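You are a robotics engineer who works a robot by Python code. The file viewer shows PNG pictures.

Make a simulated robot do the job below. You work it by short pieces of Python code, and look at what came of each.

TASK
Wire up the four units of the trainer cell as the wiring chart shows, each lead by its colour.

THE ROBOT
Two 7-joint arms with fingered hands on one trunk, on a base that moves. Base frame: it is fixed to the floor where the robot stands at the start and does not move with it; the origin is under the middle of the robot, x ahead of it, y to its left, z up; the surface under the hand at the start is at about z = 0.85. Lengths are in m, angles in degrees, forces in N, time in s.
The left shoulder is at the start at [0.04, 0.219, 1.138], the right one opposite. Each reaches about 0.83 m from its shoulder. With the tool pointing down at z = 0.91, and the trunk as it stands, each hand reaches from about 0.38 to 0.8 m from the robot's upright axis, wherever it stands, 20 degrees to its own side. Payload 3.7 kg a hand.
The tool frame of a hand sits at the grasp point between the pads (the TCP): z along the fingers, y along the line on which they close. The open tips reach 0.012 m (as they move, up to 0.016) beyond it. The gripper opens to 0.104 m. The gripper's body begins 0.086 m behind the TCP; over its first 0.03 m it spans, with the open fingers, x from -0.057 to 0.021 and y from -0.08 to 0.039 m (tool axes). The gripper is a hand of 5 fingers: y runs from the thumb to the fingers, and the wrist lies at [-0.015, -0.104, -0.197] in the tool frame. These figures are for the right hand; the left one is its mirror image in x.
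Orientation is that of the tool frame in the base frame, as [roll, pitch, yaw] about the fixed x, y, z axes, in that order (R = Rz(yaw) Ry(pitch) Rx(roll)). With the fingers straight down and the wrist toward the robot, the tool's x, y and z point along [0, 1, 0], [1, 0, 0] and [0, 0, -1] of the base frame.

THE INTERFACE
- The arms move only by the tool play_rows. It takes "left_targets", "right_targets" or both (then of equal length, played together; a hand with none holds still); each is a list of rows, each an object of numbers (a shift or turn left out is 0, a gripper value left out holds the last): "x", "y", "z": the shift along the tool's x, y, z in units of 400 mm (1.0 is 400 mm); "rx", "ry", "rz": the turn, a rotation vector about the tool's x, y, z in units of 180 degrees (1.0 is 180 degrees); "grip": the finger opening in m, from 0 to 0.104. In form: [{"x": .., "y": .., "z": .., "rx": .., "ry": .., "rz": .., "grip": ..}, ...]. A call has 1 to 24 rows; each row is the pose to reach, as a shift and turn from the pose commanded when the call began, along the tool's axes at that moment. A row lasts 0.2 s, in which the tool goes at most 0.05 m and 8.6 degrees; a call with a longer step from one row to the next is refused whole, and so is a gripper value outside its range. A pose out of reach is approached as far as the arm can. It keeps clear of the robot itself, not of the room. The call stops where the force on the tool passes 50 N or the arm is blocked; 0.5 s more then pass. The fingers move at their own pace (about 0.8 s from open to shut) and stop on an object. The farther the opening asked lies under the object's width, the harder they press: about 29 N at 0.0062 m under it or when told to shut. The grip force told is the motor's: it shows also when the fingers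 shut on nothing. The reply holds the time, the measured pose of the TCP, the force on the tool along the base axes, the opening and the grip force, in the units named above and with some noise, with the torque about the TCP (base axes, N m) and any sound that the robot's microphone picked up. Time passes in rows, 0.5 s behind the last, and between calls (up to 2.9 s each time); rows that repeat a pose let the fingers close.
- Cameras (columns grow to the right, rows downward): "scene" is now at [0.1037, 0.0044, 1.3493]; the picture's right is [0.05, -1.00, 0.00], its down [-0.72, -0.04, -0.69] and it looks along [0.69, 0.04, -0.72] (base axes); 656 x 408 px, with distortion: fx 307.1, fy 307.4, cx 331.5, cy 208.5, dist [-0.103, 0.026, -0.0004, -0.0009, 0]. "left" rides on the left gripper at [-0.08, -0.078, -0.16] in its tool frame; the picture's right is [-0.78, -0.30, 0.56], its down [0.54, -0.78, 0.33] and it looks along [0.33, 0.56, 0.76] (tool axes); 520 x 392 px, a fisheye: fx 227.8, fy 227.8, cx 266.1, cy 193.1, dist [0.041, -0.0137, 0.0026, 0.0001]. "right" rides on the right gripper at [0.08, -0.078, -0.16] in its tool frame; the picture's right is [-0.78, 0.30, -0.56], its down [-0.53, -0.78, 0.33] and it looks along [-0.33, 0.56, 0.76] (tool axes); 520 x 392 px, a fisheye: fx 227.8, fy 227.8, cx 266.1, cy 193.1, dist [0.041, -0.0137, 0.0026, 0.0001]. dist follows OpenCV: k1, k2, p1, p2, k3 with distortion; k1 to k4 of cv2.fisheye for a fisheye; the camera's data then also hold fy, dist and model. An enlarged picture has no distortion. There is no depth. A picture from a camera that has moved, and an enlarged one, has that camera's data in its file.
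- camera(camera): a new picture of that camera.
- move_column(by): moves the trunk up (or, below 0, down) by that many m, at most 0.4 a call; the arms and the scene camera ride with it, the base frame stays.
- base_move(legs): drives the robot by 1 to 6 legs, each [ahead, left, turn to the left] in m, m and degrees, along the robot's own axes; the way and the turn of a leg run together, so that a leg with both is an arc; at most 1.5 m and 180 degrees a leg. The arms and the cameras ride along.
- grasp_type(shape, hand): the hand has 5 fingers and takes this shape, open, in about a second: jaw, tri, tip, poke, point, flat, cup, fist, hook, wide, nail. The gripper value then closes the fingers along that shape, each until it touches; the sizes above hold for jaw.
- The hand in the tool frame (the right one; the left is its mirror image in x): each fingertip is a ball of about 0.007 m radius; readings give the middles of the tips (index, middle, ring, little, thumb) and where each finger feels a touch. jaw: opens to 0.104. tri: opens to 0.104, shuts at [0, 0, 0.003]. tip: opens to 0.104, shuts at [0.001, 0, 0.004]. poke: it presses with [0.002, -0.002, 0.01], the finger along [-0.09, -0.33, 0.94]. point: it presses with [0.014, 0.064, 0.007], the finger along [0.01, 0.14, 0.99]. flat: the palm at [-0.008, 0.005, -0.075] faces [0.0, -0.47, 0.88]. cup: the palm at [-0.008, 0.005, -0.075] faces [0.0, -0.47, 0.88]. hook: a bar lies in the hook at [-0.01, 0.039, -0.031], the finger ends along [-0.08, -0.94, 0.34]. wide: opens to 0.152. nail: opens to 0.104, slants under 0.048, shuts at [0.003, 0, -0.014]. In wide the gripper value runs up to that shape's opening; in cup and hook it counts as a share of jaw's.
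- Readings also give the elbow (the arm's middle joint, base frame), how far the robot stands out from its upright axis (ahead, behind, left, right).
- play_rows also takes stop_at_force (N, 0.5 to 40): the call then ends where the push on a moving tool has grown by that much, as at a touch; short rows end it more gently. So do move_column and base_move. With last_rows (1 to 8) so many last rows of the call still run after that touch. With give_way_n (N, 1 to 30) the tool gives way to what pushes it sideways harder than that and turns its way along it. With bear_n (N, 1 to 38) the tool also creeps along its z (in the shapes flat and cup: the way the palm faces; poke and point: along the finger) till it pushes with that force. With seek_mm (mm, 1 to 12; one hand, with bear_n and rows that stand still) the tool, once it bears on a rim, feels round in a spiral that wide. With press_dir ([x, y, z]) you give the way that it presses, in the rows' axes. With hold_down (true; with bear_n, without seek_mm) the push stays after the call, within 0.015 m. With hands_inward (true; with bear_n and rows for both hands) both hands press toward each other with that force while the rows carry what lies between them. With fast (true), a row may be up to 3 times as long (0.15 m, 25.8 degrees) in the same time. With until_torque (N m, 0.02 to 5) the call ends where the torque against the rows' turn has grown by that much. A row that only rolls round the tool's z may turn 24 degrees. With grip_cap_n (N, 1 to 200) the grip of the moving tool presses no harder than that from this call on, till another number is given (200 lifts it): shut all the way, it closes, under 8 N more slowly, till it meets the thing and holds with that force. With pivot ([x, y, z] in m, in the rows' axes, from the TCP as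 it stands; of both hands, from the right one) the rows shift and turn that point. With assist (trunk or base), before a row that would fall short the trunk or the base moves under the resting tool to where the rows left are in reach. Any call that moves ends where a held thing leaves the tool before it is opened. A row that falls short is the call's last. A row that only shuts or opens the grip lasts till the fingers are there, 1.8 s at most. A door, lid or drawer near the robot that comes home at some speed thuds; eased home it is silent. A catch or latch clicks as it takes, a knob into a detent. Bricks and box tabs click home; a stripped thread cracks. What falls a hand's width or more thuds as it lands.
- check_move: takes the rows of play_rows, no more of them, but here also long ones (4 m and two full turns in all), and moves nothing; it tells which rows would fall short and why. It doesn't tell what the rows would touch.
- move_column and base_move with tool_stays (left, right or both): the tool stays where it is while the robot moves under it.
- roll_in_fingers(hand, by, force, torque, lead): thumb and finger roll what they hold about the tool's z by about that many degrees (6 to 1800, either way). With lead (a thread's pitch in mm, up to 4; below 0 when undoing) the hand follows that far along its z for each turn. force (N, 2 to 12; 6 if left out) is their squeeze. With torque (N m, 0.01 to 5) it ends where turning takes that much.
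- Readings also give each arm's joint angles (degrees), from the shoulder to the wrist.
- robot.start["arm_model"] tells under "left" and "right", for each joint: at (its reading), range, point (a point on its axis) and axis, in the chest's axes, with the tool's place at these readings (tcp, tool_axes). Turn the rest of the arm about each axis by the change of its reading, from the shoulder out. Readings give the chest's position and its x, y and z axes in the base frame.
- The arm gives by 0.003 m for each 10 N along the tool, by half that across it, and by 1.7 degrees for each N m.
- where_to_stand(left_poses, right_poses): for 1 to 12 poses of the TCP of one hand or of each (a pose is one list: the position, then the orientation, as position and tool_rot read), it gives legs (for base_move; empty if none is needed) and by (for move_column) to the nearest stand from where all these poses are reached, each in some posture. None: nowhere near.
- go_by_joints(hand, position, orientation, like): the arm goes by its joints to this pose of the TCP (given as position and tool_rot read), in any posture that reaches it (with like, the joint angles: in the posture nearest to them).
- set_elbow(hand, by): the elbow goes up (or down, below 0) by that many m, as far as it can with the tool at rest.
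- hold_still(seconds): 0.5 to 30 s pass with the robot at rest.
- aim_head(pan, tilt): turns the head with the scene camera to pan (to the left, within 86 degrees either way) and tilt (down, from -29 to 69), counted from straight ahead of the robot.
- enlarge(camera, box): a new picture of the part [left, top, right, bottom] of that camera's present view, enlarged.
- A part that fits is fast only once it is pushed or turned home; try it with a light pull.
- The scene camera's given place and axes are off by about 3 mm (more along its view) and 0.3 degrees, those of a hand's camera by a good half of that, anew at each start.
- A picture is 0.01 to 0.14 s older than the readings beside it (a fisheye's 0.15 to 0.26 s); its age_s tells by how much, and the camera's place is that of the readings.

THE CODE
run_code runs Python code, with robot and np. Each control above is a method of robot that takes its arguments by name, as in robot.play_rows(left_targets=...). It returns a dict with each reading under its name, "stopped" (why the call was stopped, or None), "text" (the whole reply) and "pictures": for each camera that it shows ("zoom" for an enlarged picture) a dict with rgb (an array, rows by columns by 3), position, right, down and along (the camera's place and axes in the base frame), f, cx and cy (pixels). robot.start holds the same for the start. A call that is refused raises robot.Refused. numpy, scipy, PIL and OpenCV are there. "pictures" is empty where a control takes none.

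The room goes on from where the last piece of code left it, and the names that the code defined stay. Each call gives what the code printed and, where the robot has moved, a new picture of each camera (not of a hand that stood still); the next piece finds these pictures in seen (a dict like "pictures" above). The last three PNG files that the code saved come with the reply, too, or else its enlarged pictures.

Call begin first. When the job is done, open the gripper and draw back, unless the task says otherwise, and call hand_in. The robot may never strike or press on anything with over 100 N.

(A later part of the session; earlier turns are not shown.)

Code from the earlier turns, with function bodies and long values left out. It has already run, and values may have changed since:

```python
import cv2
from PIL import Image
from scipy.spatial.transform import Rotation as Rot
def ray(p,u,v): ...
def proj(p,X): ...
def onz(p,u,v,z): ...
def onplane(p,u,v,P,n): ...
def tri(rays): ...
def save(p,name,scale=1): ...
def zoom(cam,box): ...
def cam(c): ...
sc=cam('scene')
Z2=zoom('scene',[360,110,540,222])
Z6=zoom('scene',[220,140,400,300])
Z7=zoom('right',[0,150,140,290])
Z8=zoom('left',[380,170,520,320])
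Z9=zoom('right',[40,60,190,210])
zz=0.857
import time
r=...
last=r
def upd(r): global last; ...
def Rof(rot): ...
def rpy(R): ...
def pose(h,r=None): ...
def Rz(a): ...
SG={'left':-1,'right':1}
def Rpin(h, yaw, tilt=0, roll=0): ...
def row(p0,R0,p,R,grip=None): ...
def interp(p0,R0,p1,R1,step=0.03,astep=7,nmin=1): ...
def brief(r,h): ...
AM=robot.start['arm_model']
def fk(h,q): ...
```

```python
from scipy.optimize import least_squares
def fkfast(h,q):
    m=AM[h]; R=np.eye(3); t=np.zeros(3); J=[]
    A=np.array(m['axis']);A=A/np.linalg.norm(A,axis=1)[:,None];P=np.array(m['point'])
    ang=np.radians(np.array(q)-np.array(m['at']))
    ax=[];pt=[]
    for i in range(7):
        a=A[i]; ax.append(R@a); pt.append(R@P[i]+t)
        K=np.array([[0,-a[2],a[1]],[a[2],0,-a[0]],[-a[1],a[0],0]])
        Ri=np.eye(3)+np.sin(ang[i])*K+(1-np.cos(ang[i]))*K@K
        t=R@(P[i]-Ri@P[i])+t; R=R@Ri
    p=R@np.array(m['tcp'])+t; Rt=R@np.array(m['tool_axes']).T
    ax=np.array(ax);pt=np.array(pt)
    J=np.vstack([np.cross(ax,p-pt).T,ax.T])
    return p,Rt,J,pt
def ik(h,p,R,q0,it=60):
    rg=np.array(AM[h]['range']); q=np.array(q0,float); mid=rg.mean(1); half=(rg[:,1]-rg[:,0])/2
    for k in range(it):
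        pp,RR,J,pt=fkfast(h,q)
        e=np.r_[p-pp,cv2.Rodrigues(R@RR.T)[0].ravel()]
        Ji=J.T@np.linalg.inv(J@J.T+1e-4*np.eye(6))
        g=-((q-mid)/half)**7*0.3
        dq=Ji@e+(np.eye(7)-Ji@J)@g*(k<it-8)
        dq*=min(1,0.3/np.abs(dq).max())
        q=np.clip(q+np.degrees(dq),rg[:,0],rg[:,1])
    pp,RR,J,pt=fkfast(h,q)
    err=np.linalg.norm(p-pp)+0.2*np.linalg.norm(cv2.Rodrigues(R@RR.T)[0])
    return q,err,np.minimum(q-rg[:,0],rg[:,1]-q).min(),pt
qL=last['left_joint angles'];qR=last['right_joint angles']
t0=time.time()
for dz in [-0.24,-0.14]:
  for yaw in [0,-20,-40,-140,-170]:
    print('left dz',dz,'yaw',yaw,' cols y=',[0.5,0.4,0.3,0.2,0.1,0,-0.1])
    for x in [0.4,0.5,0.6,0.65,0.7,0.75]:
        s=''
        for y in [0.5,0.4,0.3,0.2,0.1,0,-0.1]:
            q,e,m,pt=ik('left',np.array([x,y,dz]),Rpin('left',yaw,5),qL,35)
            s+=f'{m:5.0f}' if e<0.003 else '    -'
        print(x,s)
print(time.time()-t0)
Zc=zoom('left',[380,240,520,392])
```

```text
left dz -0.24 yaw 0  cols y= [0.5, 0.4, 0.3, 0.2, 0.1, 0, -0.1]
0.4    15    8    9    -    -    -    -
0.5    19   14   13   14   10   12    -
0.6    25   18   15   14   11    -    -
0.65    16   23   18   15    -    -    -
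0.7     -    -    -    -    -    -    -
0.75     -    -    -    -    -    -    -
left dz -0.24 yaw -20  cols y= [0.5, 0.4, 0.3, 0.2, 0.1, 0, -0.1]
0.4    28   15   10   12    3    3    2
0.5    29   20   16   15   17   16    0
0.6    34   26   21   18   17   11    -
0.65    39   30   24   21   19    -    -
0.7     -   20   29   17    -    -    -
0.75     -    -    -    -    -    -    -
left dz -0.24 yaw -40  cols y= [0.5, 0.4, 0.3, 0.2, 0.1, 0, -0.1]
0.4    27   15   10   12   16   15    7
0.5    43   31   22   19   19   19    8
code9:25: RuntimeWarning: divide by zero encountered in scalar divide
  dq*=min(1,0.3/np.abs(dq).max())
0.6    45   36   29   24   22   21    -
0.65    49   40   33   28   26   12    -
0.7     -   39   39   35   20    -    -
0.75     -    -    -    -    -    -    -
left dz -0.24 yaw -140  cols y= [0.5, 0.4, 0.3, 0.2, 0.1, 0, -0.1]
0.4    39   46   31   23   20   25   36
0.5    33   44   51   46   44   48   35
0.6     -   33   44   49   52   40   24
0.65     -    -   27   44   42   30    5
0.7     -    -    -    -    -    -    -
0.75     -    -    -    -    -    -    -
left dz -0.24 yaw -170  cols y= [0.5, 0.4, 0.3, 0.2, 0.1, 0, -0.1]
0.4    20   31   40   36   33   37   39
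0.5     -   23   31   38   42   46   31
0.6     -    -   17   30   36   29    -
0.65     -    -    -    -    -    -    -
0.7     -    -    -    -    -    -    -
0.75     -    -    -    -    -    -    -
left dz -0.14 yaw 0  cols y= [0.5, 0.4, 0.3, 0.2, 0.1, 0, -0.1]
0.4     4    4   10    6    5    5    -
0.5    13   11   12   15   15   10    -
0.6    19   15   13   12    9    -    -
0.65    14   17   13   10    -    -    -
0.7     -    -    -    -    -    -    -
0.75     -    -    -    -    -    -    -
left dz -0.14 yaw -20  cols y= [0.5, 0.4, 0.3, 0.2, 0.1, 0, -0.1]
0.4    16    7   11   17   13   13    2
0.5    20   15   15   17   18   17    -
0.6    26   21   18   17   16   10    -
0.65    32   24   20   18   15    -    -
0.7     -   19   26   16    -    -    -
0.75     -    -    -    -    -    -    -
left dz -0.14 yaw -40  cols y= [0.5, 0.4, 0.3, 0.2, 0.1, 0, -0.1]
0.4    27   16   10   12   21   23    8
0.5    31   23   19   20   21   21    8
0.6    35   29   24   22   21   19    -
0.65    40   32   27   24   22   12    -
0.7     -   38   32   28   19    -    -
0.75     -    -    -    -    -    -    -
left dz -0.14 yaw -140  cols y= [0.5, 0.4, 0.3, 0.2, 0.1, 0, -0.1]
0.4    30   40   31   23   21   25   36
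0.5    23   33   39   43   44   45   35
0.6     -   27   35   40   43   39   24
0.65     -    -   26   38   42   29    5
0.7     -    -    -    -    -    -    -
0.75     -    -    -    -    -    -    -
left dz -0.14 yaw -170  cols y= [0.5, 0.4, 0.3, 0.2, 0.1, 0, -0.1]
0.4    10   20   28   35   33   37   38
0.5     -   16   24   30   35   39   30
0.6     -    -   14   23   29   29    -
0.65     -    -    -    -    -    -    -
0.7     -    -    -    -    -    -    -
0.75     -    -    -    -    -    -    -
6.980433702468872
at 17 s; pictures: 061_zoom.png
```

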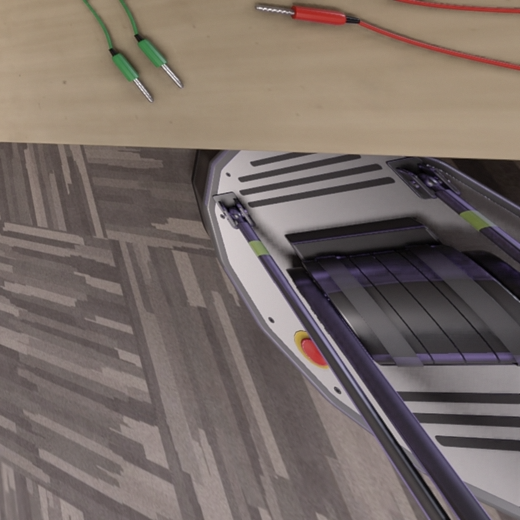

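```python
def play(h,rows,**kw):
    return upd(robot.play_rows(**{h+'_targets':rows},**kw))
def path(h,wps,step=0.03,astep=7,grip=None,hold=0,check=True,quiet=False,**kw):
    p,R=pose(h); seq=[]
    for w in wps:
        pw=np.array(w[0],float) if w[0] is not None else p
        Rw=w[1] if w[1] is not None else R
        seq+=interp(p,R,pw,Rw,step,astep); p,R=pw,Rw
    seq+=[seq[-1]]*hold
    p0,R0=pose(h)
    if check:
        sub=seq[::max(1,int(np.ceil(len(seq)/23)))][:23]+[seq[-1]]
        # chain check
        c=robot.check_move(**{h+'_targets':[row(p0,R0,*s) for s in sub]})
        if 'every row is in reach' not in c['text']:
            print('NOT MOVED:',c['text'][:500]); return None
    nch=int(np.ceil(len(seq)/20)); sz=int(np.ceil(len(seq)/nch))
    for i in range(0,len(seq),sz):
        ch=seq[i:i+sz]
        r=play(h,[row(p0,R0,*s,grip=grip) for s in ch],**kw)
        if r['stopped']: break
        p0,R0=ch[-1]
    if not quiet or r['stopped']: brief(r,h)
    return r
def go(h,p=None,R=None,**kw): return path(h,[(p,R)],**kw)
r=go('left',[0.52,0.2,1.15],Rpin('left',-15,5),grip=0.04)
print(r['text'])
```

```text
t=19.2 left p=[0.52, 0.1999, 1.1504] rot=[-179.9, 5.1, 165.2] F=[-0.2, 0.9, -1.4] M=[-0.01, 0.0, 0.02] w=0.0375 g=0.0 q=[125.0, 25.7, -102.7, 83.6, 87.0, -115.7, 123.3] stop=None  
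clock: 19.2
left_position: [0.52, 0.1999, 1.1504]
left_tool_rot: [-179.9, 5.1, 165.2]
left_ft_force: [-0.2, 0.9, -1.4]
left_moment: [-0.01, 0.0, 0.02]
left_width: 0.0375
left_grasp_force: 0.0
left_shape: tri
left_fingertips: [[-0.0085, 0.0264, 0.0035], [0.0088, 0.0269, 0.0039], [0.025, -0.0067, -0.0562], [0.0356, -0.0082, -0.0613], [-0.0002, -0.0284, 0.003]]
left_joint angles: [125.0, 25.7, -102.7, 83.6, 87.0, -115.7, 123.3]
left_elbow: [0.2846, 0.3386, 1.2991]
right_position: [0.5599, -0.1898, 1.2032]
right_tool_rot: [-179.8, 0.0, 90.0]
right_ft_force: [-1.0, -0.1, 1.1]
right_moment: [0.02, -0.02, 0.01]
right_width: 0.1036
right_grasp_force: 0.0
right_shape: jaw
right_fingertips: [[0.0057, 0.0578, 0.0024], [-0.0106, 0.0605, 0.0042], [-0.0288, 0.0589, 0.0005], [-0.0426, 0.0574, -0.0191], [-0.0005, -0.0591, 0.0008]]
right_joint angles: [113.1, 36.1, -74.5, 81.3, -102.2, 95.3, -136.9]
right_elbow: [0.2841, -0.3889, 1.246]
left joints allow a turn about the tool's z of: [200.0, -50.0]
trunk travel left (down, up): [-0.375, 0.096]
robot x, y, heading: [0.0019, -0.0003, 0.0]
stands out: [0.635, 0.359, 0.411, 0.466]
chest position: [0.0027, -0.0013, 1.137]
chest axes: [[1.0, 0.0, -0.0026], [0.0, 1.0, 0.0006], [0.0026, -0.0006, 1.0]]
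head pan, tilt: [0.0, 42.1]
at 19 s; pictures: scene, left
```

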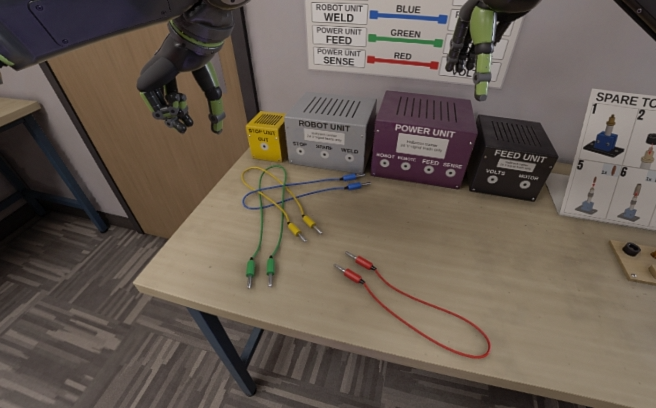

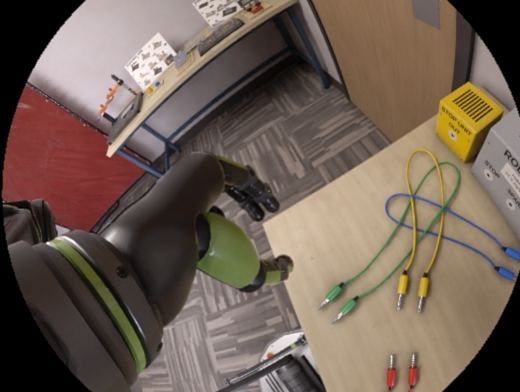

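```python
r=go('left',[0.50,0.25,1.12],Rpin('left',-75,0))
r=upd(robot.aim_head(pan=0,tilt=69))
for h in ['left']:
    for P in [(0.7665,-0.125,0.9),(0.865,0.2,0.9),(0.68,-0.48,0.9)]:
        res=robot.where_to_stand(left_poses=[list(P)+list(rpy(Rpin('left',-15,8)))])
        print(P,res['text'])
```

```text
t=21.6 left p=[0.5, 0.2517, 1.122] rot=[179.9, -0.1, 104.6] F=[0.3, 0.2, 1.0] M=[0.01, 0.03, -0.01] w=0.0381 g=0.1 q=[128.1, 52.6, -104.3, 106.7, 82.2, -84.6, 66.8] stop=None  
(0.7665, -0.125, 0.9) legs: [[0.225, -0.225, 0.0]]
by: 0.0
(0.865, 0.2, 0.9) legs: [[0.3, 0.0, 0.0]]
by: 0.0
(0.68, -0.48, 0.9) legs: [[0.15, -0.45, 0.0], [0.0, 0.0, -15.0]]
by: 0.0
at 23 s; pictures: scene, left
```

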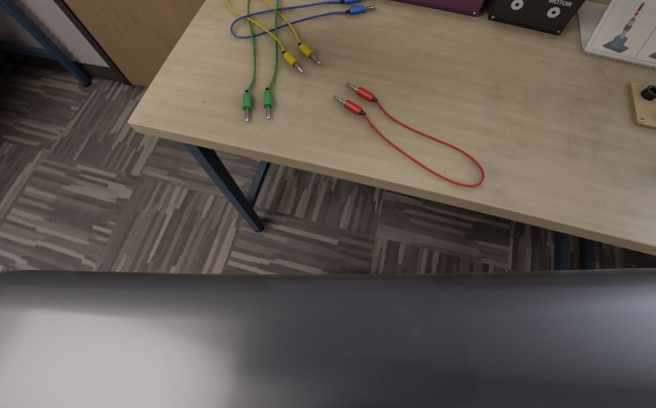

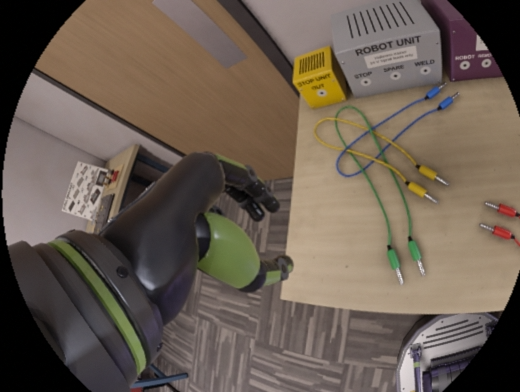

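```python
print('footL',tri([ray(Z8,283,262),ray(Z7,62,362)]))
print('footR',tri([ray(Z8,432,235),ray(Z7,128,397)]))
sc2=seen['scene']
print('leg foot',onz(sc2,256,229,0),onz(sc2,575,268,0),onz(sc2,585,268,0),onz(sc2,556,268,0))
print('edge',onz(sc2,128,123,0.85),onz(sc2,400,178,0.85),onz(sc2,650,243,0.85))
r=go('left',[0.42,0.33,1.12],Rot.from_euler('x',-35,degrees=True).as_matrix()@Rpin('left',-185,0))
```

```text
footL (array([0.1481, 0.1608, 0.2687]), [0.0047, 0.0047])
footR (array([ 0.1088, -0.1623,  0.2661]), [0.0339, 0.0339])
leg foot [0.4894 0.3419 0.    ] [ 0.2978 -1.1144  0.    ] [ 0.2965 -1.1652  0.    ] [ 0.3001 -1.0193  0.    ]
edge [0.4396 0.3978 0.85  ] [ 0.3175 -0.1179  0.85  ] [ 0.1969 -0.5532  0.85  ]
t=27.4 left p=[0.4212, 0.3286, 1.1186] rot=[145.0, -2.8, -4.0] F=[-0.4, 0.5, -0.2] M=[-0.04, 0.0, -0.01] w=0.0381 g=0.0 q=[103.4, 71.8, -92.3, 73.8, 163.6, -94.5, -82.7] stop=None
at 27 s; pictures: scene, left
```

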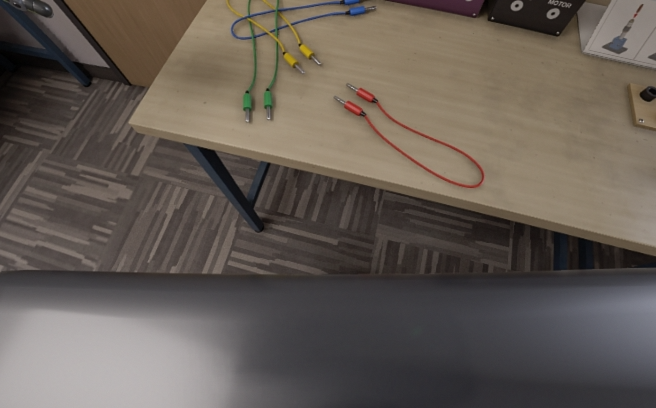

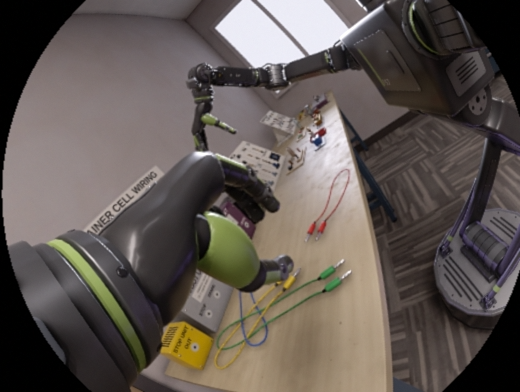

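```python
L=seen['left']
im=cv2.resize(L['rgb'].astype(np.uint8),None,fx=2.5,fy=2.5,interpolation=cv2.INTER_CUBIC)
def dot(im,p,X,s,c,txt=None):
    for q in proj(p,X):
        cv2.circle(im,(int((q[0]+.5)*s),int((q[1]+.5)*s)),3,c,-1)
    if txt: cv2.putText(im,txt,(int(q[0]*s)+4,int(q[1]*s)),0,0.45,c,1)
for x,c in [(0.1,(255,0,0)),(0.15,(0,255,0)),(0.2,(0,0,255))]:
    for y in [0.12,-0.12]:
        dot(im,L,[[x,y,z] for z in np.arange(0.3,1.2,0.05)],2.5,c)
        dot(im,L,[[x,y,0.85]],2.5,(255,255,0),f'{x},{y}')
Image.fromarray(im[:, 600:]).save('a.png')
```

```text
at 27 s; pictures: a.png
```

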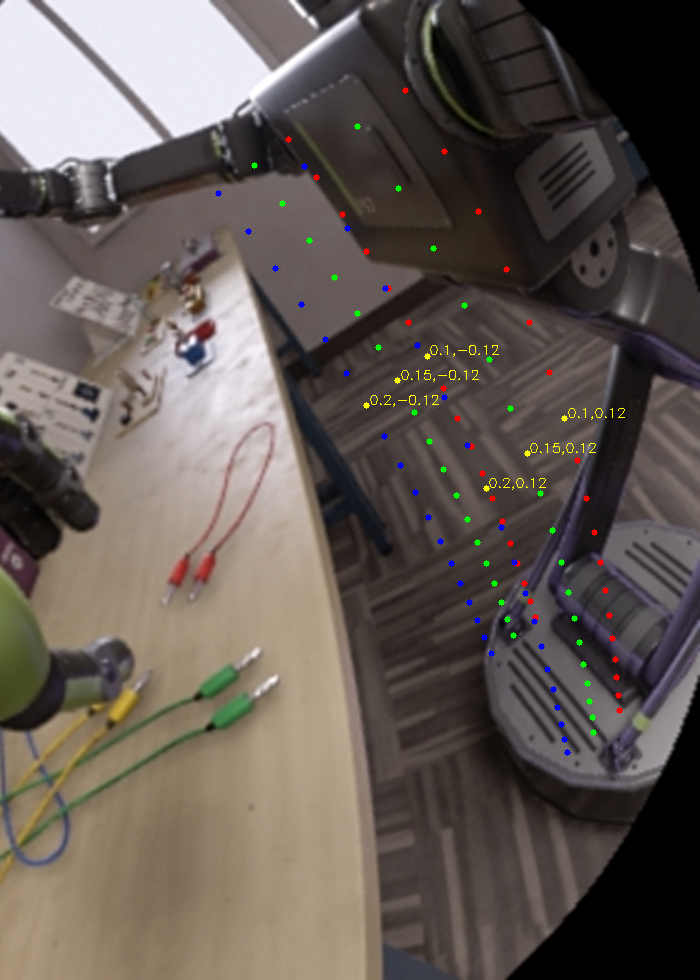

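```python
for q in [(487,665),(490,715),(515,755),(560,785),(615,795),(500,620),(640,522)]:
    print(q,onz(L,(q[0]+600)/2.5,q[1]/2.5,0.22))
for q in [(520,785),(565,815),(620,820)]:
    print(q,onz(L,(q[0]+600)/2.5,q[1]/2.5,0.05))
r=go('left',[0.48,0.30,1.15],Rpin('left',-85,0))
r=upd(robot.aim_head(pan=-5,tilt=48))
r=upd(robot.grasp_type(shape='tri',hand='right'))
r=go('right',[0.47,-0.06,0.98],Rpin('right',53,0),grip=0.04)
```

```text
(487, 665) [ 0.2067 -0.1536  0.22  ]
(490, 715) [ 0.256 -0.061  0.22 ]
(515, 755) [0.2588 0.0341 0.22  ]
(560, 785) [0.2252 0.1286 0.22  ]
(615, 795) [0.1642 0.2012 0.22  ]
(500, 620) [ 0.1319 -0.2194  0.22  ]
(640, 522) [-0.2142 -0.169   0.22  ]
(520, 785) [0.2663 0.0161 0.05  ]
(565, 815) [0.2257 0.1224 0.05  ]
(620, 820) [0.1498 0.1964 0.05  ]
t=31.0 left p=[0.4802, 0.3012, 1.1489] rot=[-179.9, -0.2, 95.1] F=[0.0, -0.6, 0.2] M=[0.01, -0.03, 0.0] w=0.0381 g=0.0 q=[130.8, 61.9, -101.1, 105.5, 87.4, -84.3, 47.6] stop=None  
t=36.3 right p=[0.4695, -0.0601, 0.9804] rot=[179.6, -0.1, 53.2] F=[0.8, -0.3, 0.1] M=[-0.03, 0.02, 0.02] w=0.0392 g=0.1 q=[108.2, 17.9, -102.2, 107.0, -106.5, 99.7, -56.9] stop=None
at 36 s; pictures: scene, right, left
```

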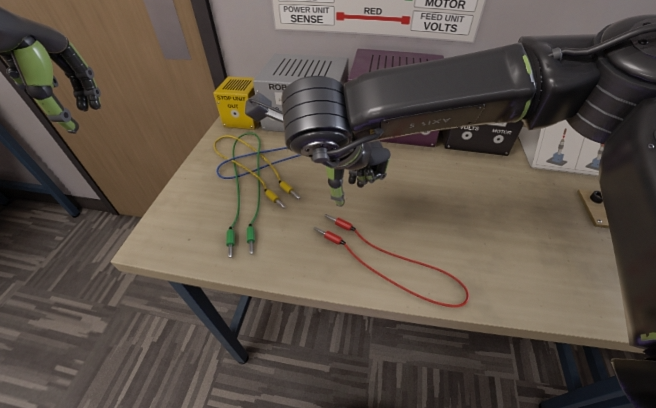

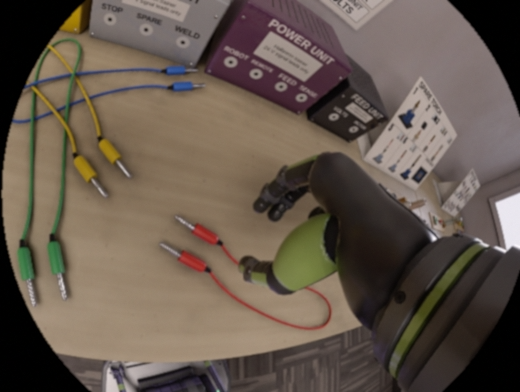

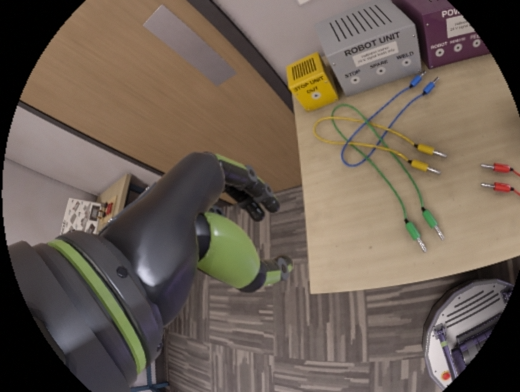

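```python
def campose(c):
    return robot.camera(camera=c)['pictures'][c]
def look(c,X,half=0.06,p=None):
    p=p or campose(c)
    u,v=proj(p,X)[0]
    d=np.linalg.norm(np.array(X)-p['position'])
    s=max(half/d*p['f'],p['rgb'].shape[1]/12 if c!='scene' else 30)
    H,W=p['rgb'].shape[:2]
    a=s*(W/H if c=='scene' else 1)
    return zoom(c,[max(0,u-a),max(0,v-s),min(W,u+a),min(H,v+s)])
def ortho(p,C,e1,e2,w,h,res,grid=0.01,lab=None):
    C=np.array(C,float);e1=np.array(e1,float);e2=np.array(e2,float)
    nx,ny=int(w/res),int(h/res)
    a=(np.arange(nx)-nx/2)*res;b=-(np.arange(ny)-ny/2)*res
    A,B=np.meshgrid(a,b)
    X=C+A[...,None]*e1+B[...,None]*e2
    uv=proj(p,X.reshape(-1,3)).reshape(ny,nx,2).astype(np.float32)
    im=cv2.remap(p['rgb'].astype(np.uint8),uv[...,0],uv[...,1],cv2.INTER_CUBIC)
    return im,X
def topview(p,cx,cy,z,w,h,res,grid=0.01):
    im,X=ortho(p,[cx,cy,z],[0,-1,0],[1,0,0],w,h,res)
    ny,nx=im.shape[:2]; ov=im.copy()
    for x in np.arange(np.ceil((cx-h/2)/grid),np.floor((cx+h/2)/grid)+1)*grid:
        j=int(round(ny/2-(x-cx)/res)); cv2.line(ov,(0,j),(nx,j),(255,255,255),1); cv2.putText(im,f'{x:.2f}',(0,j),0,0.38,(0,0,0),1);cv2.putText(ov,f'{x:.2f}',(0,j),0,0.38,(0,0,0),1)
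    for y in np.arange(np.ceil((cy-w/2)/grid),np.floor((cy+w/2)/grid)+1)*grid:
        i=int(round(nx/2-(y-cy)/res)); cv2.line(ov,(i,0),(i,ny),(255,255,255),1); cv2.putText(im,f'{y:.2f}',(i-15,10),0,0.38,(0,0,0),1);cv2.putText(ov,f'{y:.2f}',(i-15,10),0,0.38,(0,0,0),1)
    return cv2.addWeighted(im,0.7,ov,0.3,0)
A1=look('right',[0.485,-0.04,0.858],0.055)
A2=look('scene',[0.485,-0.04,0.858],0.05)
A3=look('left',[0.485,-0.04,0.858],0.05)
```

```text
at 36 s; pictures: 083_zoom.png, 085_zoom.png, 087_zoom.png
```

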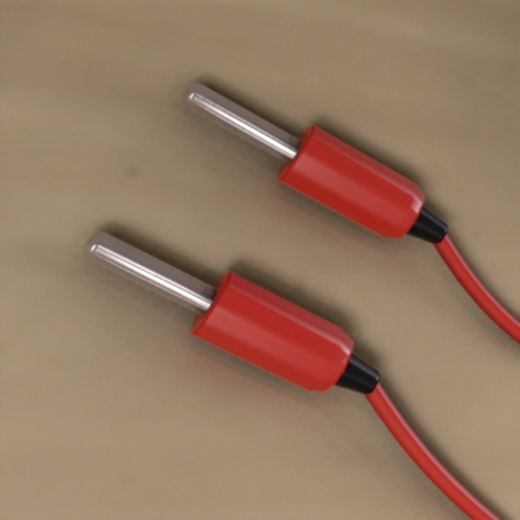

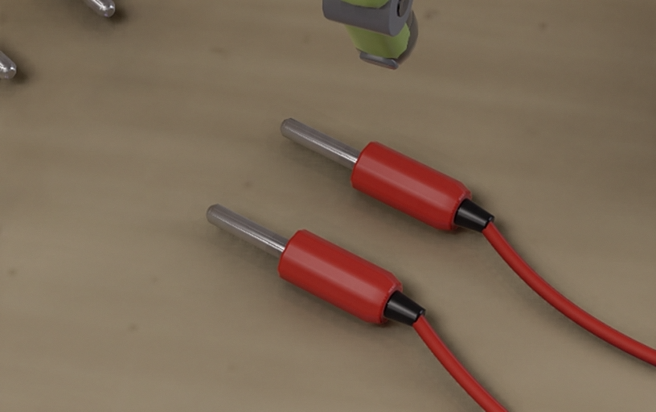

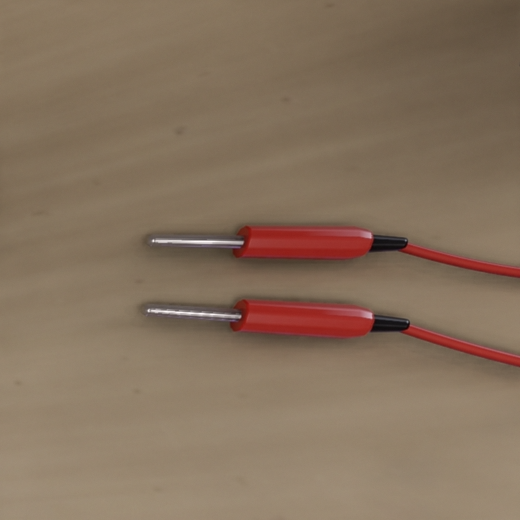

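```python
def yawof(v): return float(np.degrees(np.arctan2(v[1],v[0])))
for n,a,b,c in [('R1',[(88,241),(212,302),(345,369),(377,384)],[(208,211),(285,249),(392,304),(421,316)],[(142,310),(240,315),(373,323),(409,325)]),('R2',[(188,91),(297,152),(415,220),(444,234)],[(282,125),(358,160),(461,211),(490,223)],[(144,240),(244,241),(372,243),(407,243)])]:
    P=[tri([ray(A1,*a[i]),ray(A3,*c[i])]) for i in range(4)]
    for p in P: print(n,p)
    Q=np.array([onz(A1,*a[i],0.858) for i in range(4)]); print(Q,np.linalg.norm(np.diff(Q,axis=0),axis=1),yawof(Q[0]-Q[3]))
    Q=np.array([onz(A2,*b[i],0.858) for i in range(4)]); print(Q,np.linalg.norm(np.diff(Q,axis=0),axis=1),yawof(Q[0]-Q[3]))
def ang(p,a,b): return np.linalg.norm(ray(p,*a)[1]-ray(p,*b)[1])
d=np.linalg.norm(A2['position']-np.array([0.46,-0.04,0.858]))
print('body dia',ang(A2,(353,252),(326,302))*d,'pin dia',ang(A2,(252,221),(242,240))*d,'cable',ang(A2,(476,377),(465,386))*d)
Image.fromarray(topview(A1,0.485,-0.04,0.858,0.13,0.12,0.00015)).save('a.png')
```

```text
R1 (array([0.4931, 0.0016, 0.8481]), [0.0001, 0.0001])
R1 (array([ 0.4744, -0.0233,  0.8481]), [0.0005, 0.0005])
R1 (array([ 0.4521, -0.0518,  0.8488]), [0.0007, 0.0007])
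R1 (array([ 0.4468, -0.0593,  0.8483]), [0.0009, 0.0009])
[[ 0.4917  0.0032  0.858 ]
 [ 0.4734 -0.0209  0.858 ]
 [ 0.4516 -0.0489  0.858 ]
 [ 0.4463 -0.0561  0.858 ]] [0.0303 0.0355 0.0089] 52.55633371409897
[[ 0.4864 -0.0042  0.858 ]
 [ 0.4702 -0.0261  0.858 ]
 [ 0.4477 -0.0554  0.858 ]
 [ 0.4427 -0.0632  0.858 ]] [0.0273 0.0369 0.0093] 53.513645354132805
R2 (array([ 0.5277, -0.0258,  0.8419]), [0.0003, 0.0003])
R2 (array([ 0.5075, -0.0497,  0.8456]), [0.0, 0.0])
R2 (array([ 0.4852, -0.0786,  0.8451]), [0.0005, 0.0005])
R2 (array([ 0.4802, -0.0868,  0.8436]), [0.0005, 0.0005])
[[ 0.5235 -0.0217  0.858 ]
 [ 0.5053 -0.0455  0.858 ]
 [ 0.4835 -0.0731  0.858 ]
 [ 0.4786 -0.0803  0.858 ]] [0.03   0.0352 0.0088] 52.51342165851011
[[ 0.5183 -0.0288  0.858 ]
 [ 0.5022 -0.0509  0.858 ]
 [ 0.4798 -0.0797  0.858 ]
 [ 0.4745 -0.0877  0.858 ]] [0.0274 0.0365 0.0096] 53.37922102242245
body dia 0.016545983066060994 pin dia 0.006258663049239825 cable 0.004114795741281361
at 36 s; pictures: a.png
```

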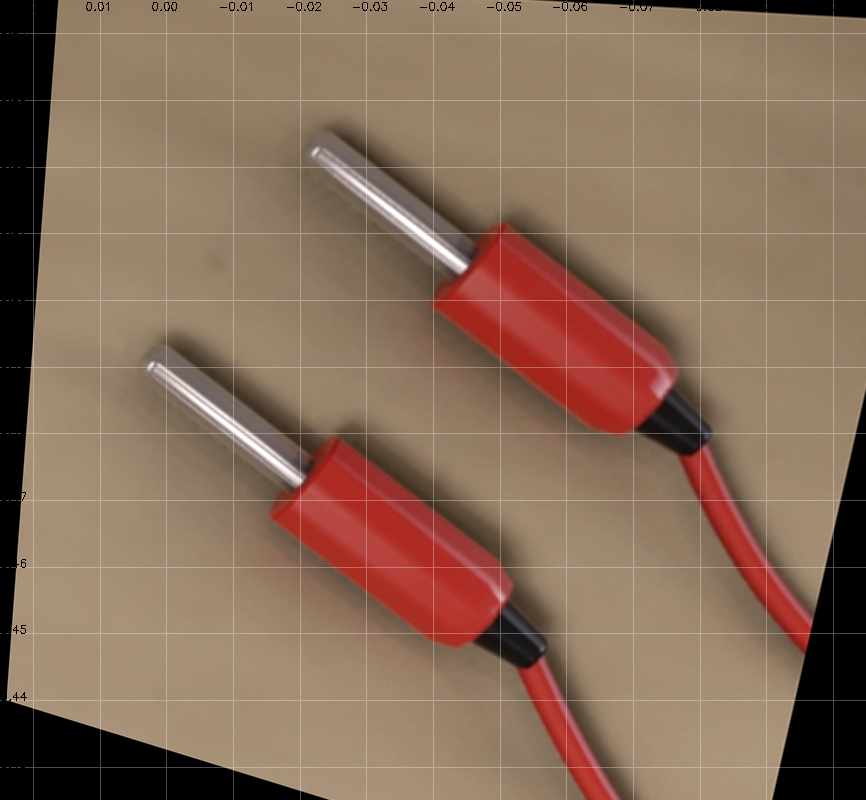

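```python
r=go('right',[0.55,-0.14,0.89],Rpin('right',53,0),grip=0.03,hold=1)
B1=look('right',[0.50,-0.055,0.855],0.05)
r=go('right',[0.55,-0.14,0.845],None,step=0.003,stop_at_force=3)
r=upd(robot.hold_still(seconds=0.6)); print(r['text'])
```

```text
t=37.9 right p=[0.5483, -0.1404, 0.8906] rot=[-179.8, 0.0, 52.7] F=[-0.3, 0.7, -0.1] M=[-0.02, 0.01, 0.0] w=0.0301 g=0.1 q=[98.9, 26.3, -110.8, 96.4, -119.2, 84.6, -67.6] stop=None  
t=40.7 right p=[0.5512, -0.1404, 0.8616] rot=[-179.8, 0.0, 52.7] F=[-0.7, 0.3, 0.4] M=[-0.03, 0.01, -0.01] w=0.0301 g=0.0 q=[96.0, 25.5, -112.2, 94.9, -121.8, 82.6, -66.2] stop=stopped in row 12 (right hand): the force on the tool changed by as much as was asked; the commanded pose now lies on the row's line, as far along as the tool got ["stopped in row 12 (right hand): the force on the tool changed by as much as was asked; the commanded pose now lies on the row's line, as far along as the tool got"] ['right_touch: [-, [-0.0132, 0.0206, 0.0112], -, -, -]']
clock: 41.3
left_position: [0.4802, 0.301, 1.1476]
left_tool_rot: [-179.9, -0.2, 95.0]
left_ft_force: [0.9, 0.3, 0.3]
left_mean force: [-0.7, -0.02, -0.06]
left_moment: [-0.01, 0.01, 0.01]
left_width: 0.0381
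left_grasp_force: 0.1
left_shape: tri
left_fingertips: [[-0.0088, 0.0271, 0.0049], [0.0088, 0.0269, 0.0039], [0.025, -0.0067, -0.0562], [0.0356, -0.0082, -0.0613], [-0.0002, -0.0284, 0.003]]
left_joint angles: [131.0, 61.7, -101.0, 105.1, 87.7, -84.5, 47.2]
left_elbow: [0.1707, 0.4885, 1.2419]
right_position: [0.5511, -0.1404, 0.8617]
right_tool_rot: [-179.8, 0.0, 52.7]
right_ft_force: [0.4, 0.8, 0.6]
right_mean force: [0.05, 0.02, 0.78]
right_moment: [-0.06, -0.03, -0.01]
right_width: 0.0301
right_grasp_force: 0.0
right_shape: tri
right_fingertips: [[0.0091, 0.0218, 0.0037], [-0.0087, 0.0223, 0.0031], [-0.0254, -0.008, -0.0555], [-0.0371, -0.0086, -0.0628], [-0.0007, -0.0223, 0.0027]]
right_touch: [-, [-0.0135, 0.0196, 0.0119], -, -, -]
right_joint angles: [96.0, 25.5, -112.2, 94.9, -121.8, 82.6, -66.1]
right_elbow: [0.3354, -0.3406, 1.1594]
trunk travel left (down, up): [-0.373, 0.098]
robot x, y, heading: [0.0019, -0.0003, 0.0]
stands out: [0.6, 0.36, 0.561, 0.41]
chest position: [0.0008, 0.0002, 1.1347]
chest axes: [[1.0, 0.0, -0.0021], [0.0, 1.0, -0.001], [0.0021, 0.001, 1.0]]
head pan, tilt: [-5.1, 48.1]
at 41 s; pictures: scene, right, 091_zoom.png
```

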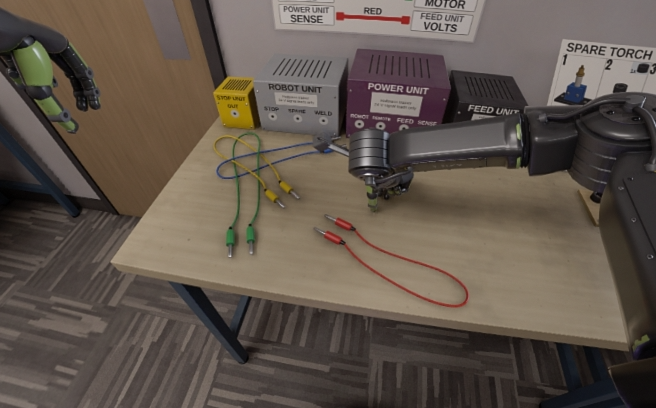

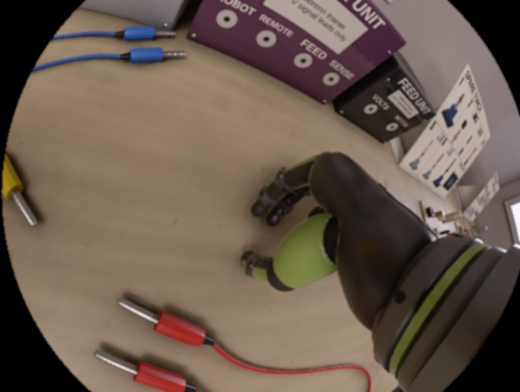

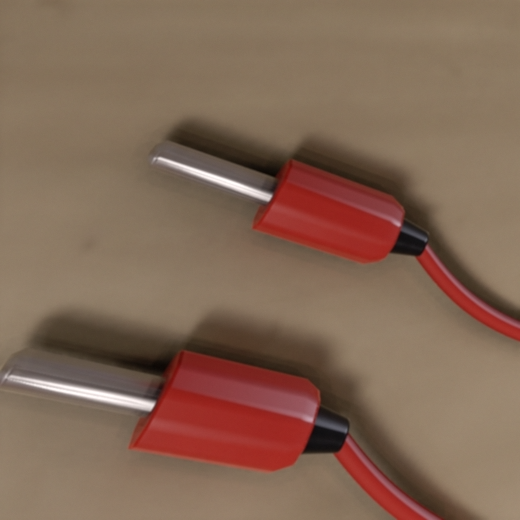

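```python
print(tri([ray(A1,444,234),ray(B1,426,242)]),tri([ray(A1,377,384),ray(B1,348,432)]),tri([ray(A1,188,91),ray(B1,151,155)]))
n_=np.array([np.cos(np.radians(-14.8)),np.sin(np.radians(-14.8)),0]); l_=np.array([-n_[1],n_[0],0]); ez=np.array([0,0,1.])
SOCK={'OUT':[0.878,0.200,0.899],'STOP':[0.8515,0.095,0.899],'SPARE':[0.8335,0.027,0.899],'WELD':[0.8155,-0.0396,0.899],'ROBOT':[0.792,-0.1315,0.899],'REMOTE':[0.777,-0.184,0.899],'FEED':[0.7616,-0.242,0.899],'SENSE':[0.7477,-0.296,0.899]}
for nm,q in [('VOLTS',(469,258)),('MOTOR',(591,275))]:
    SOCK[nm]=list(onz(Z2,*q,0.899)+np.array([0.001,0.008,0]))
SOCK={k:np.array(v) for k,v in SOCK.items()}
print(SOCK['VOLTS'],SOCK['MOTOR'])
r=go('right',[0.55,-0.14,0.95],None,hold=2)
def sockview(p,X,half=0.025,res=0.0002):
    im,G=ortho(p,X,-l_,ez,2*half,2*half,res); return im,G
def findsock(p,X,half=0.022,res=0.0002):
    im,G=sockview(p,X,half,res)
    g=im.astype(np.float32).mean(2)
    rr=int(0.0095/res); yy,xx=np.mgrid[-rr:rr+1,-rr:rr+1]; d=np.hypot(xx,yy)*res
    t=np.where(d<0.003,-1.0,0)+np.where((d>0.005)&(d<0.009),1.0,0)*((d<0.003).sum()/((d>0.005)&(d<0.009)).sum())
    m=cv2.matchTemplate(g,t.astype(np.float32),cv2.TM_CCOEFF_NORMED)
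    j,i=np.unravel_index(m.argmax(),m.shape)
    j+=rr;i+=rr
    # centroid of the dark hole
    w=int(0.0065/res); sub=g[j-w:j+w+1,i-w:i+w+1]; yy,xx=np.mgrid[-w:w+1,-w:w+1]; d=np.hypot(xx,yy)*res
    hi=np.median(sub[(d>0.0055)&(d<0.0065)]); lo=np.percentile(sub[d<0.003],20)
    wt=np.clip((hi-sub)/(hi-lo+1e-6)-0.15,0,0.3)*(d<0.0062)
    dj=(wt*yy).sum()/wt.sum(); di=(wt*xx).sum()/wt.sum()
    Xf=G[j,i]+(-l_*di-ez*dj)*res
    im=im.copy(); cv2.drawMarker(im,(int(round(i+di)),int(round(j+dj))),(255,0,0),cv2.MARKER_CROSS,12,1)
    return Xf,float(m.max()),im,float(lo/hi)
p=campose('right'); ims=[]
for k in ['ROBOT','REMOTE','FEED','SENSE','VOLTS','MOTOR']:
    z=look('right',SOCK[k],0.03,p)
    Xf,sc_,im,c=findsock(z,SOCK[k]); print(k,Xf,sc_,c); ims.append(im)
Image.fromarray(np.hstack(ims)).save('a.png')
```

```text
(array([ 0.4787, -0.0784,  0.8607]), [0.0007, 0.0007]) (array([ 0.4467, -0.055 ,  0.8591]), [0.0008, 0.0008]) (array([ 0.5222, -0.0199,  0.8643]), [0.0003, 0.0003])
[ 0.7196 -0.4025  0.899 ] [ 0.6996 -0.4812  0.899 ]
t=42.5 right p=[0.5526, -0.1401, 0.9517] rot=[-179.8, 0.0, 52.7] F=[0.09, 0.16, 0.41] M=[0.0, -0.04, 0.02] w=0.0297 g=0.0 q=[104.6, 26.9, -107.0, 96.3, -113.7, 88.7, -72.2] stop=None  
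ROBOT [ 0.7917 -0.1326  0.8998] 0.8303260803222656 0.16016428172588348
REMOTE [ 0.7766 -0.1856  0.9004] 0.8324005603790283 0.14470842480659485
FEED [ 0.7612 -0.2437  0.9003] 0.8324099779129028 0.15909090638160706
SENSE [ 0.7473 -0.2977  0.8998] 0.8349609971046448 0.16247138381004333
VOLTS [ 0.7203 -0.4001  0.8995] 0.8424413204193115 0.15853656828403473
MOTOR [ 0.7001 -0.4793  0.8987] 0.85123610496521 0.18333332240581512
at 42 s; pictures: scene, right, a.png
```

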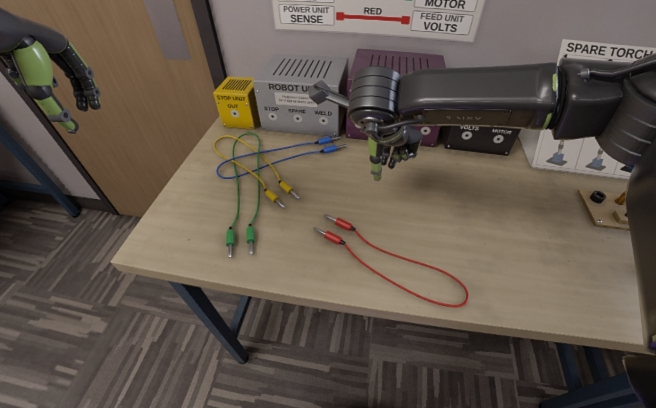

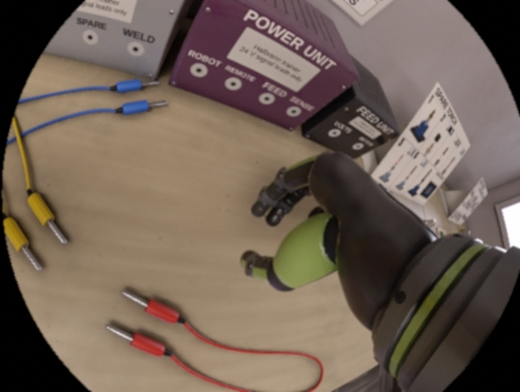

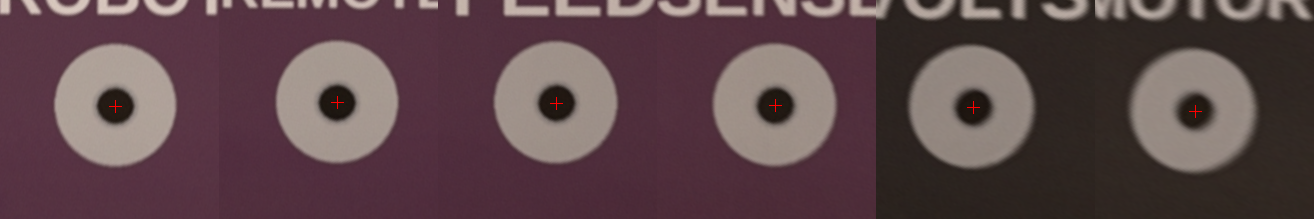

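```python
OBS=[]
def visible(p,X,c):
    d=np.array(X)-p['position']; dn=d/np.linalg.norm(d)
    if dn@p['along']<np.cos(np.radians(52)) or dn@n_<0.3: return False
    u,v=proj(p,X)[0]; H,W=p['rgb'].shape[:2]
    return 25<u<W-25 and 20<v<H-20
def collect(c,names=None,store=True,sheet=None):
    p=campose(c); out={}
    for k in (names or SOCK):
        if not visible(p,SOCK[k],c): continue
        z=look(c,SOCK[k],0.03,p)
        try: Xf,s,im,con=findsock(z,SOCK[k])
        except Exception as e: continue
        if s>0.7 and con<0.5:
            u,v=proj(z,Xf)[0]
            o=dict(c=c,k=k,pos=np.array(z['position']),R=np.stack([z['right'],z['down'],z['along']],1),xy=np.array([(u-z['cx'])/z['f'],(v-z['cy'])/z['f']]),t=last['clock'],base=tuple(last['robot x, y, heading']))
            if store: OBS.append(o)
            out[k]=Xf
            if sheet is not None: sheet.append(cv2.resize(im,(110,110)))
    return out
def showsheet(sheet,name='a.png',n=10):
    while len(sheet)%n: sheet.append(np.zeros_like(sheet[0]))
    Image.fromarray(np.vstack([np.hstack(sheet[i:i+n]) for i in range(0,len(sheet),n)])).save(name)
sheet=[]
def Rx(a): return Rot.from_euler('x',a,degrees=True).as_matrix()
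def Ry(a): return Rot.from_euler('y',a,degrees=True).as_matrix()
for P,R in [([0.55,-0.14,0.95],Rpin('right',53)),([0.62,-0.30,0.95],Rpin('right',50)),([0.60,-0.40,0.98],Rpin('right',90)),([0.60,-0.42,1.0],Rpin('right',120,0,20)),([0.62,-0.22,1.0],Rpin('right',95,0,0)),([0.62,-0.12,1.0],Rpin('right',110,15,25)),([0.6,-0.25,1.05],Rpin('right',60,-20,0)),([0.55,-0.3,0.97],Rpin('right',20,25,0))]:
    r=go('right',P,R,hold=3,quiet=True)
    if r is None: continue
    o=collect('right',sheet=sheet); print(P,{k:((v-SOCK[k])*1000).round(1).tolist() for k,v in o.items()})
showsheet(sheet)
```

```text
[0.55, -0.14, 0.95] {'WELD': [0.1, 0.3, 1.9], 'ROBOT': [-0.1, -0.2, 1.0], 'REMOTE': [-0.1, -0.5, 1.7], 'FEED': [-0.2, -0.6, 1.5], 'SENSE': [-0.2, -0.6, 1.0], 'VOLTS': [1.0, 3.6, 0.6], 'MOTOR': [0.8, 2.9, -0.3]}
[0.62, -0.3, 0.95] {'REMOTE': [-0.0, -0.0, -0.8], 'FEED': [-0.3, -1.0, -1.0], 'SENSE': [-0.3, -1.3, -1.7], 'VOLTS': [0.3, 1.0, -2.4]}
[0.6, -0.4, 0.98] {'ROBOT': [0.5, 1.8, 0.6], 'REMOTE': [0.0, 0.1, 1.3], 'FEED': [-0.0, -0.1, 1.0], 'SENSE': [0.1, 0.5, 0.1], 'VOLTS': [1.2, 4.5, -0.8]}
NOT MOVED: right hand would fall short: row 2, 3, 4, 5, 6, 7, 8, 9, 10 (row 2: joint 7 at its end (1 is at the shoulder); short by 0.003 m and 3.0 degrees; another posture of the arm reaches the last pose; with assist the robot looks for a place from which the rows are in reach)
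right fingertips at the last pose, as now bent (base frame): [[0.612, -0.402, 0.989], [0.621, -0.417, 0.989], [0.623, -0.434, 1.055], [0.63, -0.444, 1.061], [0.581, -0.43, 1.005]]
[0.62, -0.22, 1.0] {'STOP': [0.7, 2.6, 1.0], 'SPARE': [0.7, 2.6, 0.7], 'WELD': [0.2, 0.7, 0.7], 'ROBOT': [0.0, 0.1, -0.6], 'REMOTE': [-0.3, -1.1, 0.2]}
[0.62, -0.12, 1.0] {'STOP': [0.2, 0.6, 0.6], 'SPARE': [0.3, 1.1, -0.3], 'WELD': [-0.1, -0.5, -0.5]}
[0.6, -0.25, 1.05] {'ROBOT': [0.0, 0.2, -1.5], 'REMOTE': [-0.2, -0.9, -0.1], 'FEED': [-0.3, -1.3, -0.1], 'SENSE': [-0.4, -1.5, -0.7], 'VOLTS': [0.5, 1.9, -1.1]}
[0.55, -0.3, 0.97] {'REMOTE': [-0.2, -0.7, -0.0], 'FEED': [-0.3, -1.0, -0.2], 'SENSE': [-0.2, -0.6, -0.5], 'VOLTS': [0.8, 3.2, -1.0], 'MOTOR': [0.8, 2.8, -1.7]}
at 56 s; pictures: scene, right, a.png
```

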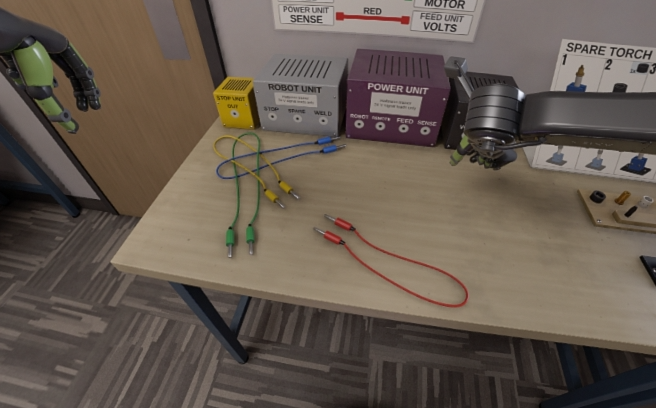

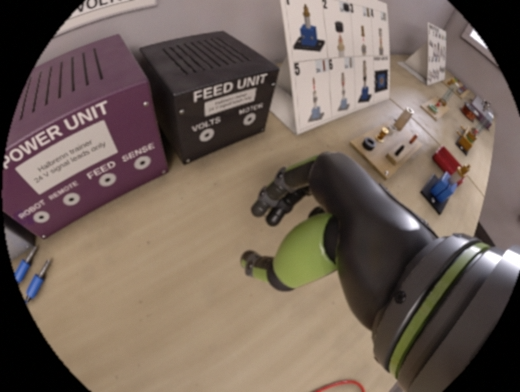

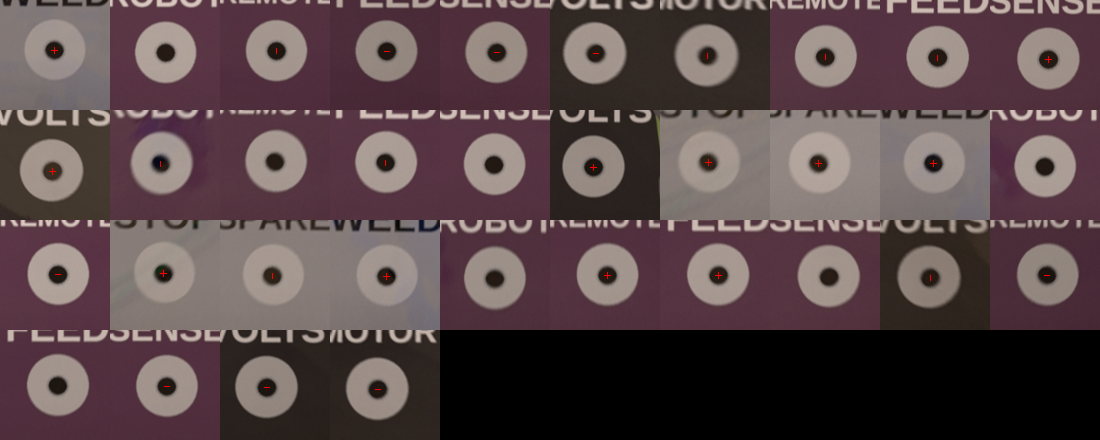

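```python
r=go('right',[0.50,-0.35,1.05],Rpin('right',70),quiet=True)
sheet=[]
def rest(s=0.5): return upd(robot.hold_still(seconds=s))
for P,R in [([0.55,0.2,1.0],Rpin('left',-80)),([0.68,0.18,0.97],Rpin('left',-65)),([0.66,0.22,0.97],Rpin('left',-110)),([0.62,0.1,0.99],Rpin('left',-120,10,-20)),([0.62,0.05,0.96],Rpin('left',-75,0)),([0.58,0.1,1.02],Rpin('left',-40,25)),([0.6,0.15,1.05],Rpin('left',-80,-20)),([0.56,0.0,1.0],Rpin('left',-105,15,-15))]:
    r=go('left',P,R,hold=1,quiet=True)
    if r is None: continue
    rest()
    o=collect('left',sheet=sheet); print(P,{k:((v-SOCK[k])*1000).round(1).tolist() for k,v in o.items()})
r=go('left',[0.48,0.30,1.15],Rpin('left',-85,0))
showsheet(sheet)
```

```text
[0.55, 0.2, 1.0] {'OUT': [0.7, 2.5, -1.3], 'STOP': [0.3, 1.1, -2.4], 'SPARE': [0.3, 1.2, -2.6], 'WELD': [-0.0, -0.0, -2.4]}
[0.68, 0.18, 0.97] {'OUT': [0.8, 3.1, -0.9], 'STOP': [0.6, 2.1, -2.9], 'SPARE': [0.6, 2.1, -3.0]}
[0.66, 0.22, 0.97] {'OUT': [0.7, 2.6, -0.6], 'STOP': [0.3, 1.2, -1.5], 'SPARE': [0.4, 1.3, -1.7], 'WELD': [0.1, 0.3, -1.3], 'ROBOT': [-0.1, -0.5, -2.0]}
[0.62, 0.1, 0.99] {'OUT': [0.6, 2.1, -1.8], 'STOP': [0.2, 0.9, -3.6], 'SPARE': [0.2, 0.8, -3.9], 'WELD': [-0.2, -0.6, -3.7], 'ROBOT': [-0.5, -1.9, -4.8], 'REMOTE': [-0.5, -2.1, -3.8]}
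[0.62, 0.05, 0.96] {'OUT': [0.1, 0.4, 2.2], 'STOP': [0.2, 0.7, 0.2], 'SPARE': [0.3, 1.0, -0.2], 'WELD': [-0.0, -0.2, -0.1], 'ROBOT': [-0.2, -0.6, -1.3]}
[0.58, 0.1, 1.02] {'OUT': [0.6, 2.3, -2.8], 'STOP': [0.3, 1.3, -4.3], 'SPARE': [0.4, 1.4, -4.4], 'WELD': [-0.0, -0.1, -4.3], 'ROBOT': [-0.3, -1.0, -5.3]}
[0.6, 0.15, 1.05] {'OUT': [0.8, 3.1, -0.9], 'STOP': [0.6, 2.3, -2.3], 'SPARE': [0.6, 2.4, -2.4], 'WELD': [0.3, 1.2, -2.3]}
[0.56, 0.0, 1.0] {'OUT': [0.4, 1.6, -0.7], 'STOP': [0.3, 1.2, -2.6], 'SPARE': [0.4, 1.4, -2.8], 'WELD': [0.0, 0.1, -3.1], 'ROBOT': [-0.1, -0.5, -4.2], 'REMOTE': [-0.3, -1.1, -3.6], 'FEED': [-0.4, -1.4, -3.9], 'SENSE': [-0.3, -1.2, -4.5], 'VOLTS': [0.7, 2.7, -5.2]}
t=81.3 left p=[0.477, 0.2998, 1.1537] rot=[180.0, -0.2, 94.7] F=[-0.6, -0.6, -0.7] M=[0.01, 0.02, 0.0] w=0.0381 g=0.0 q=[132.5, 61.4, -101.8, 104.9, 88.5, -84.7, 47.2] stop=None
at 81 s; pictures: scene, right, left, a.png
```

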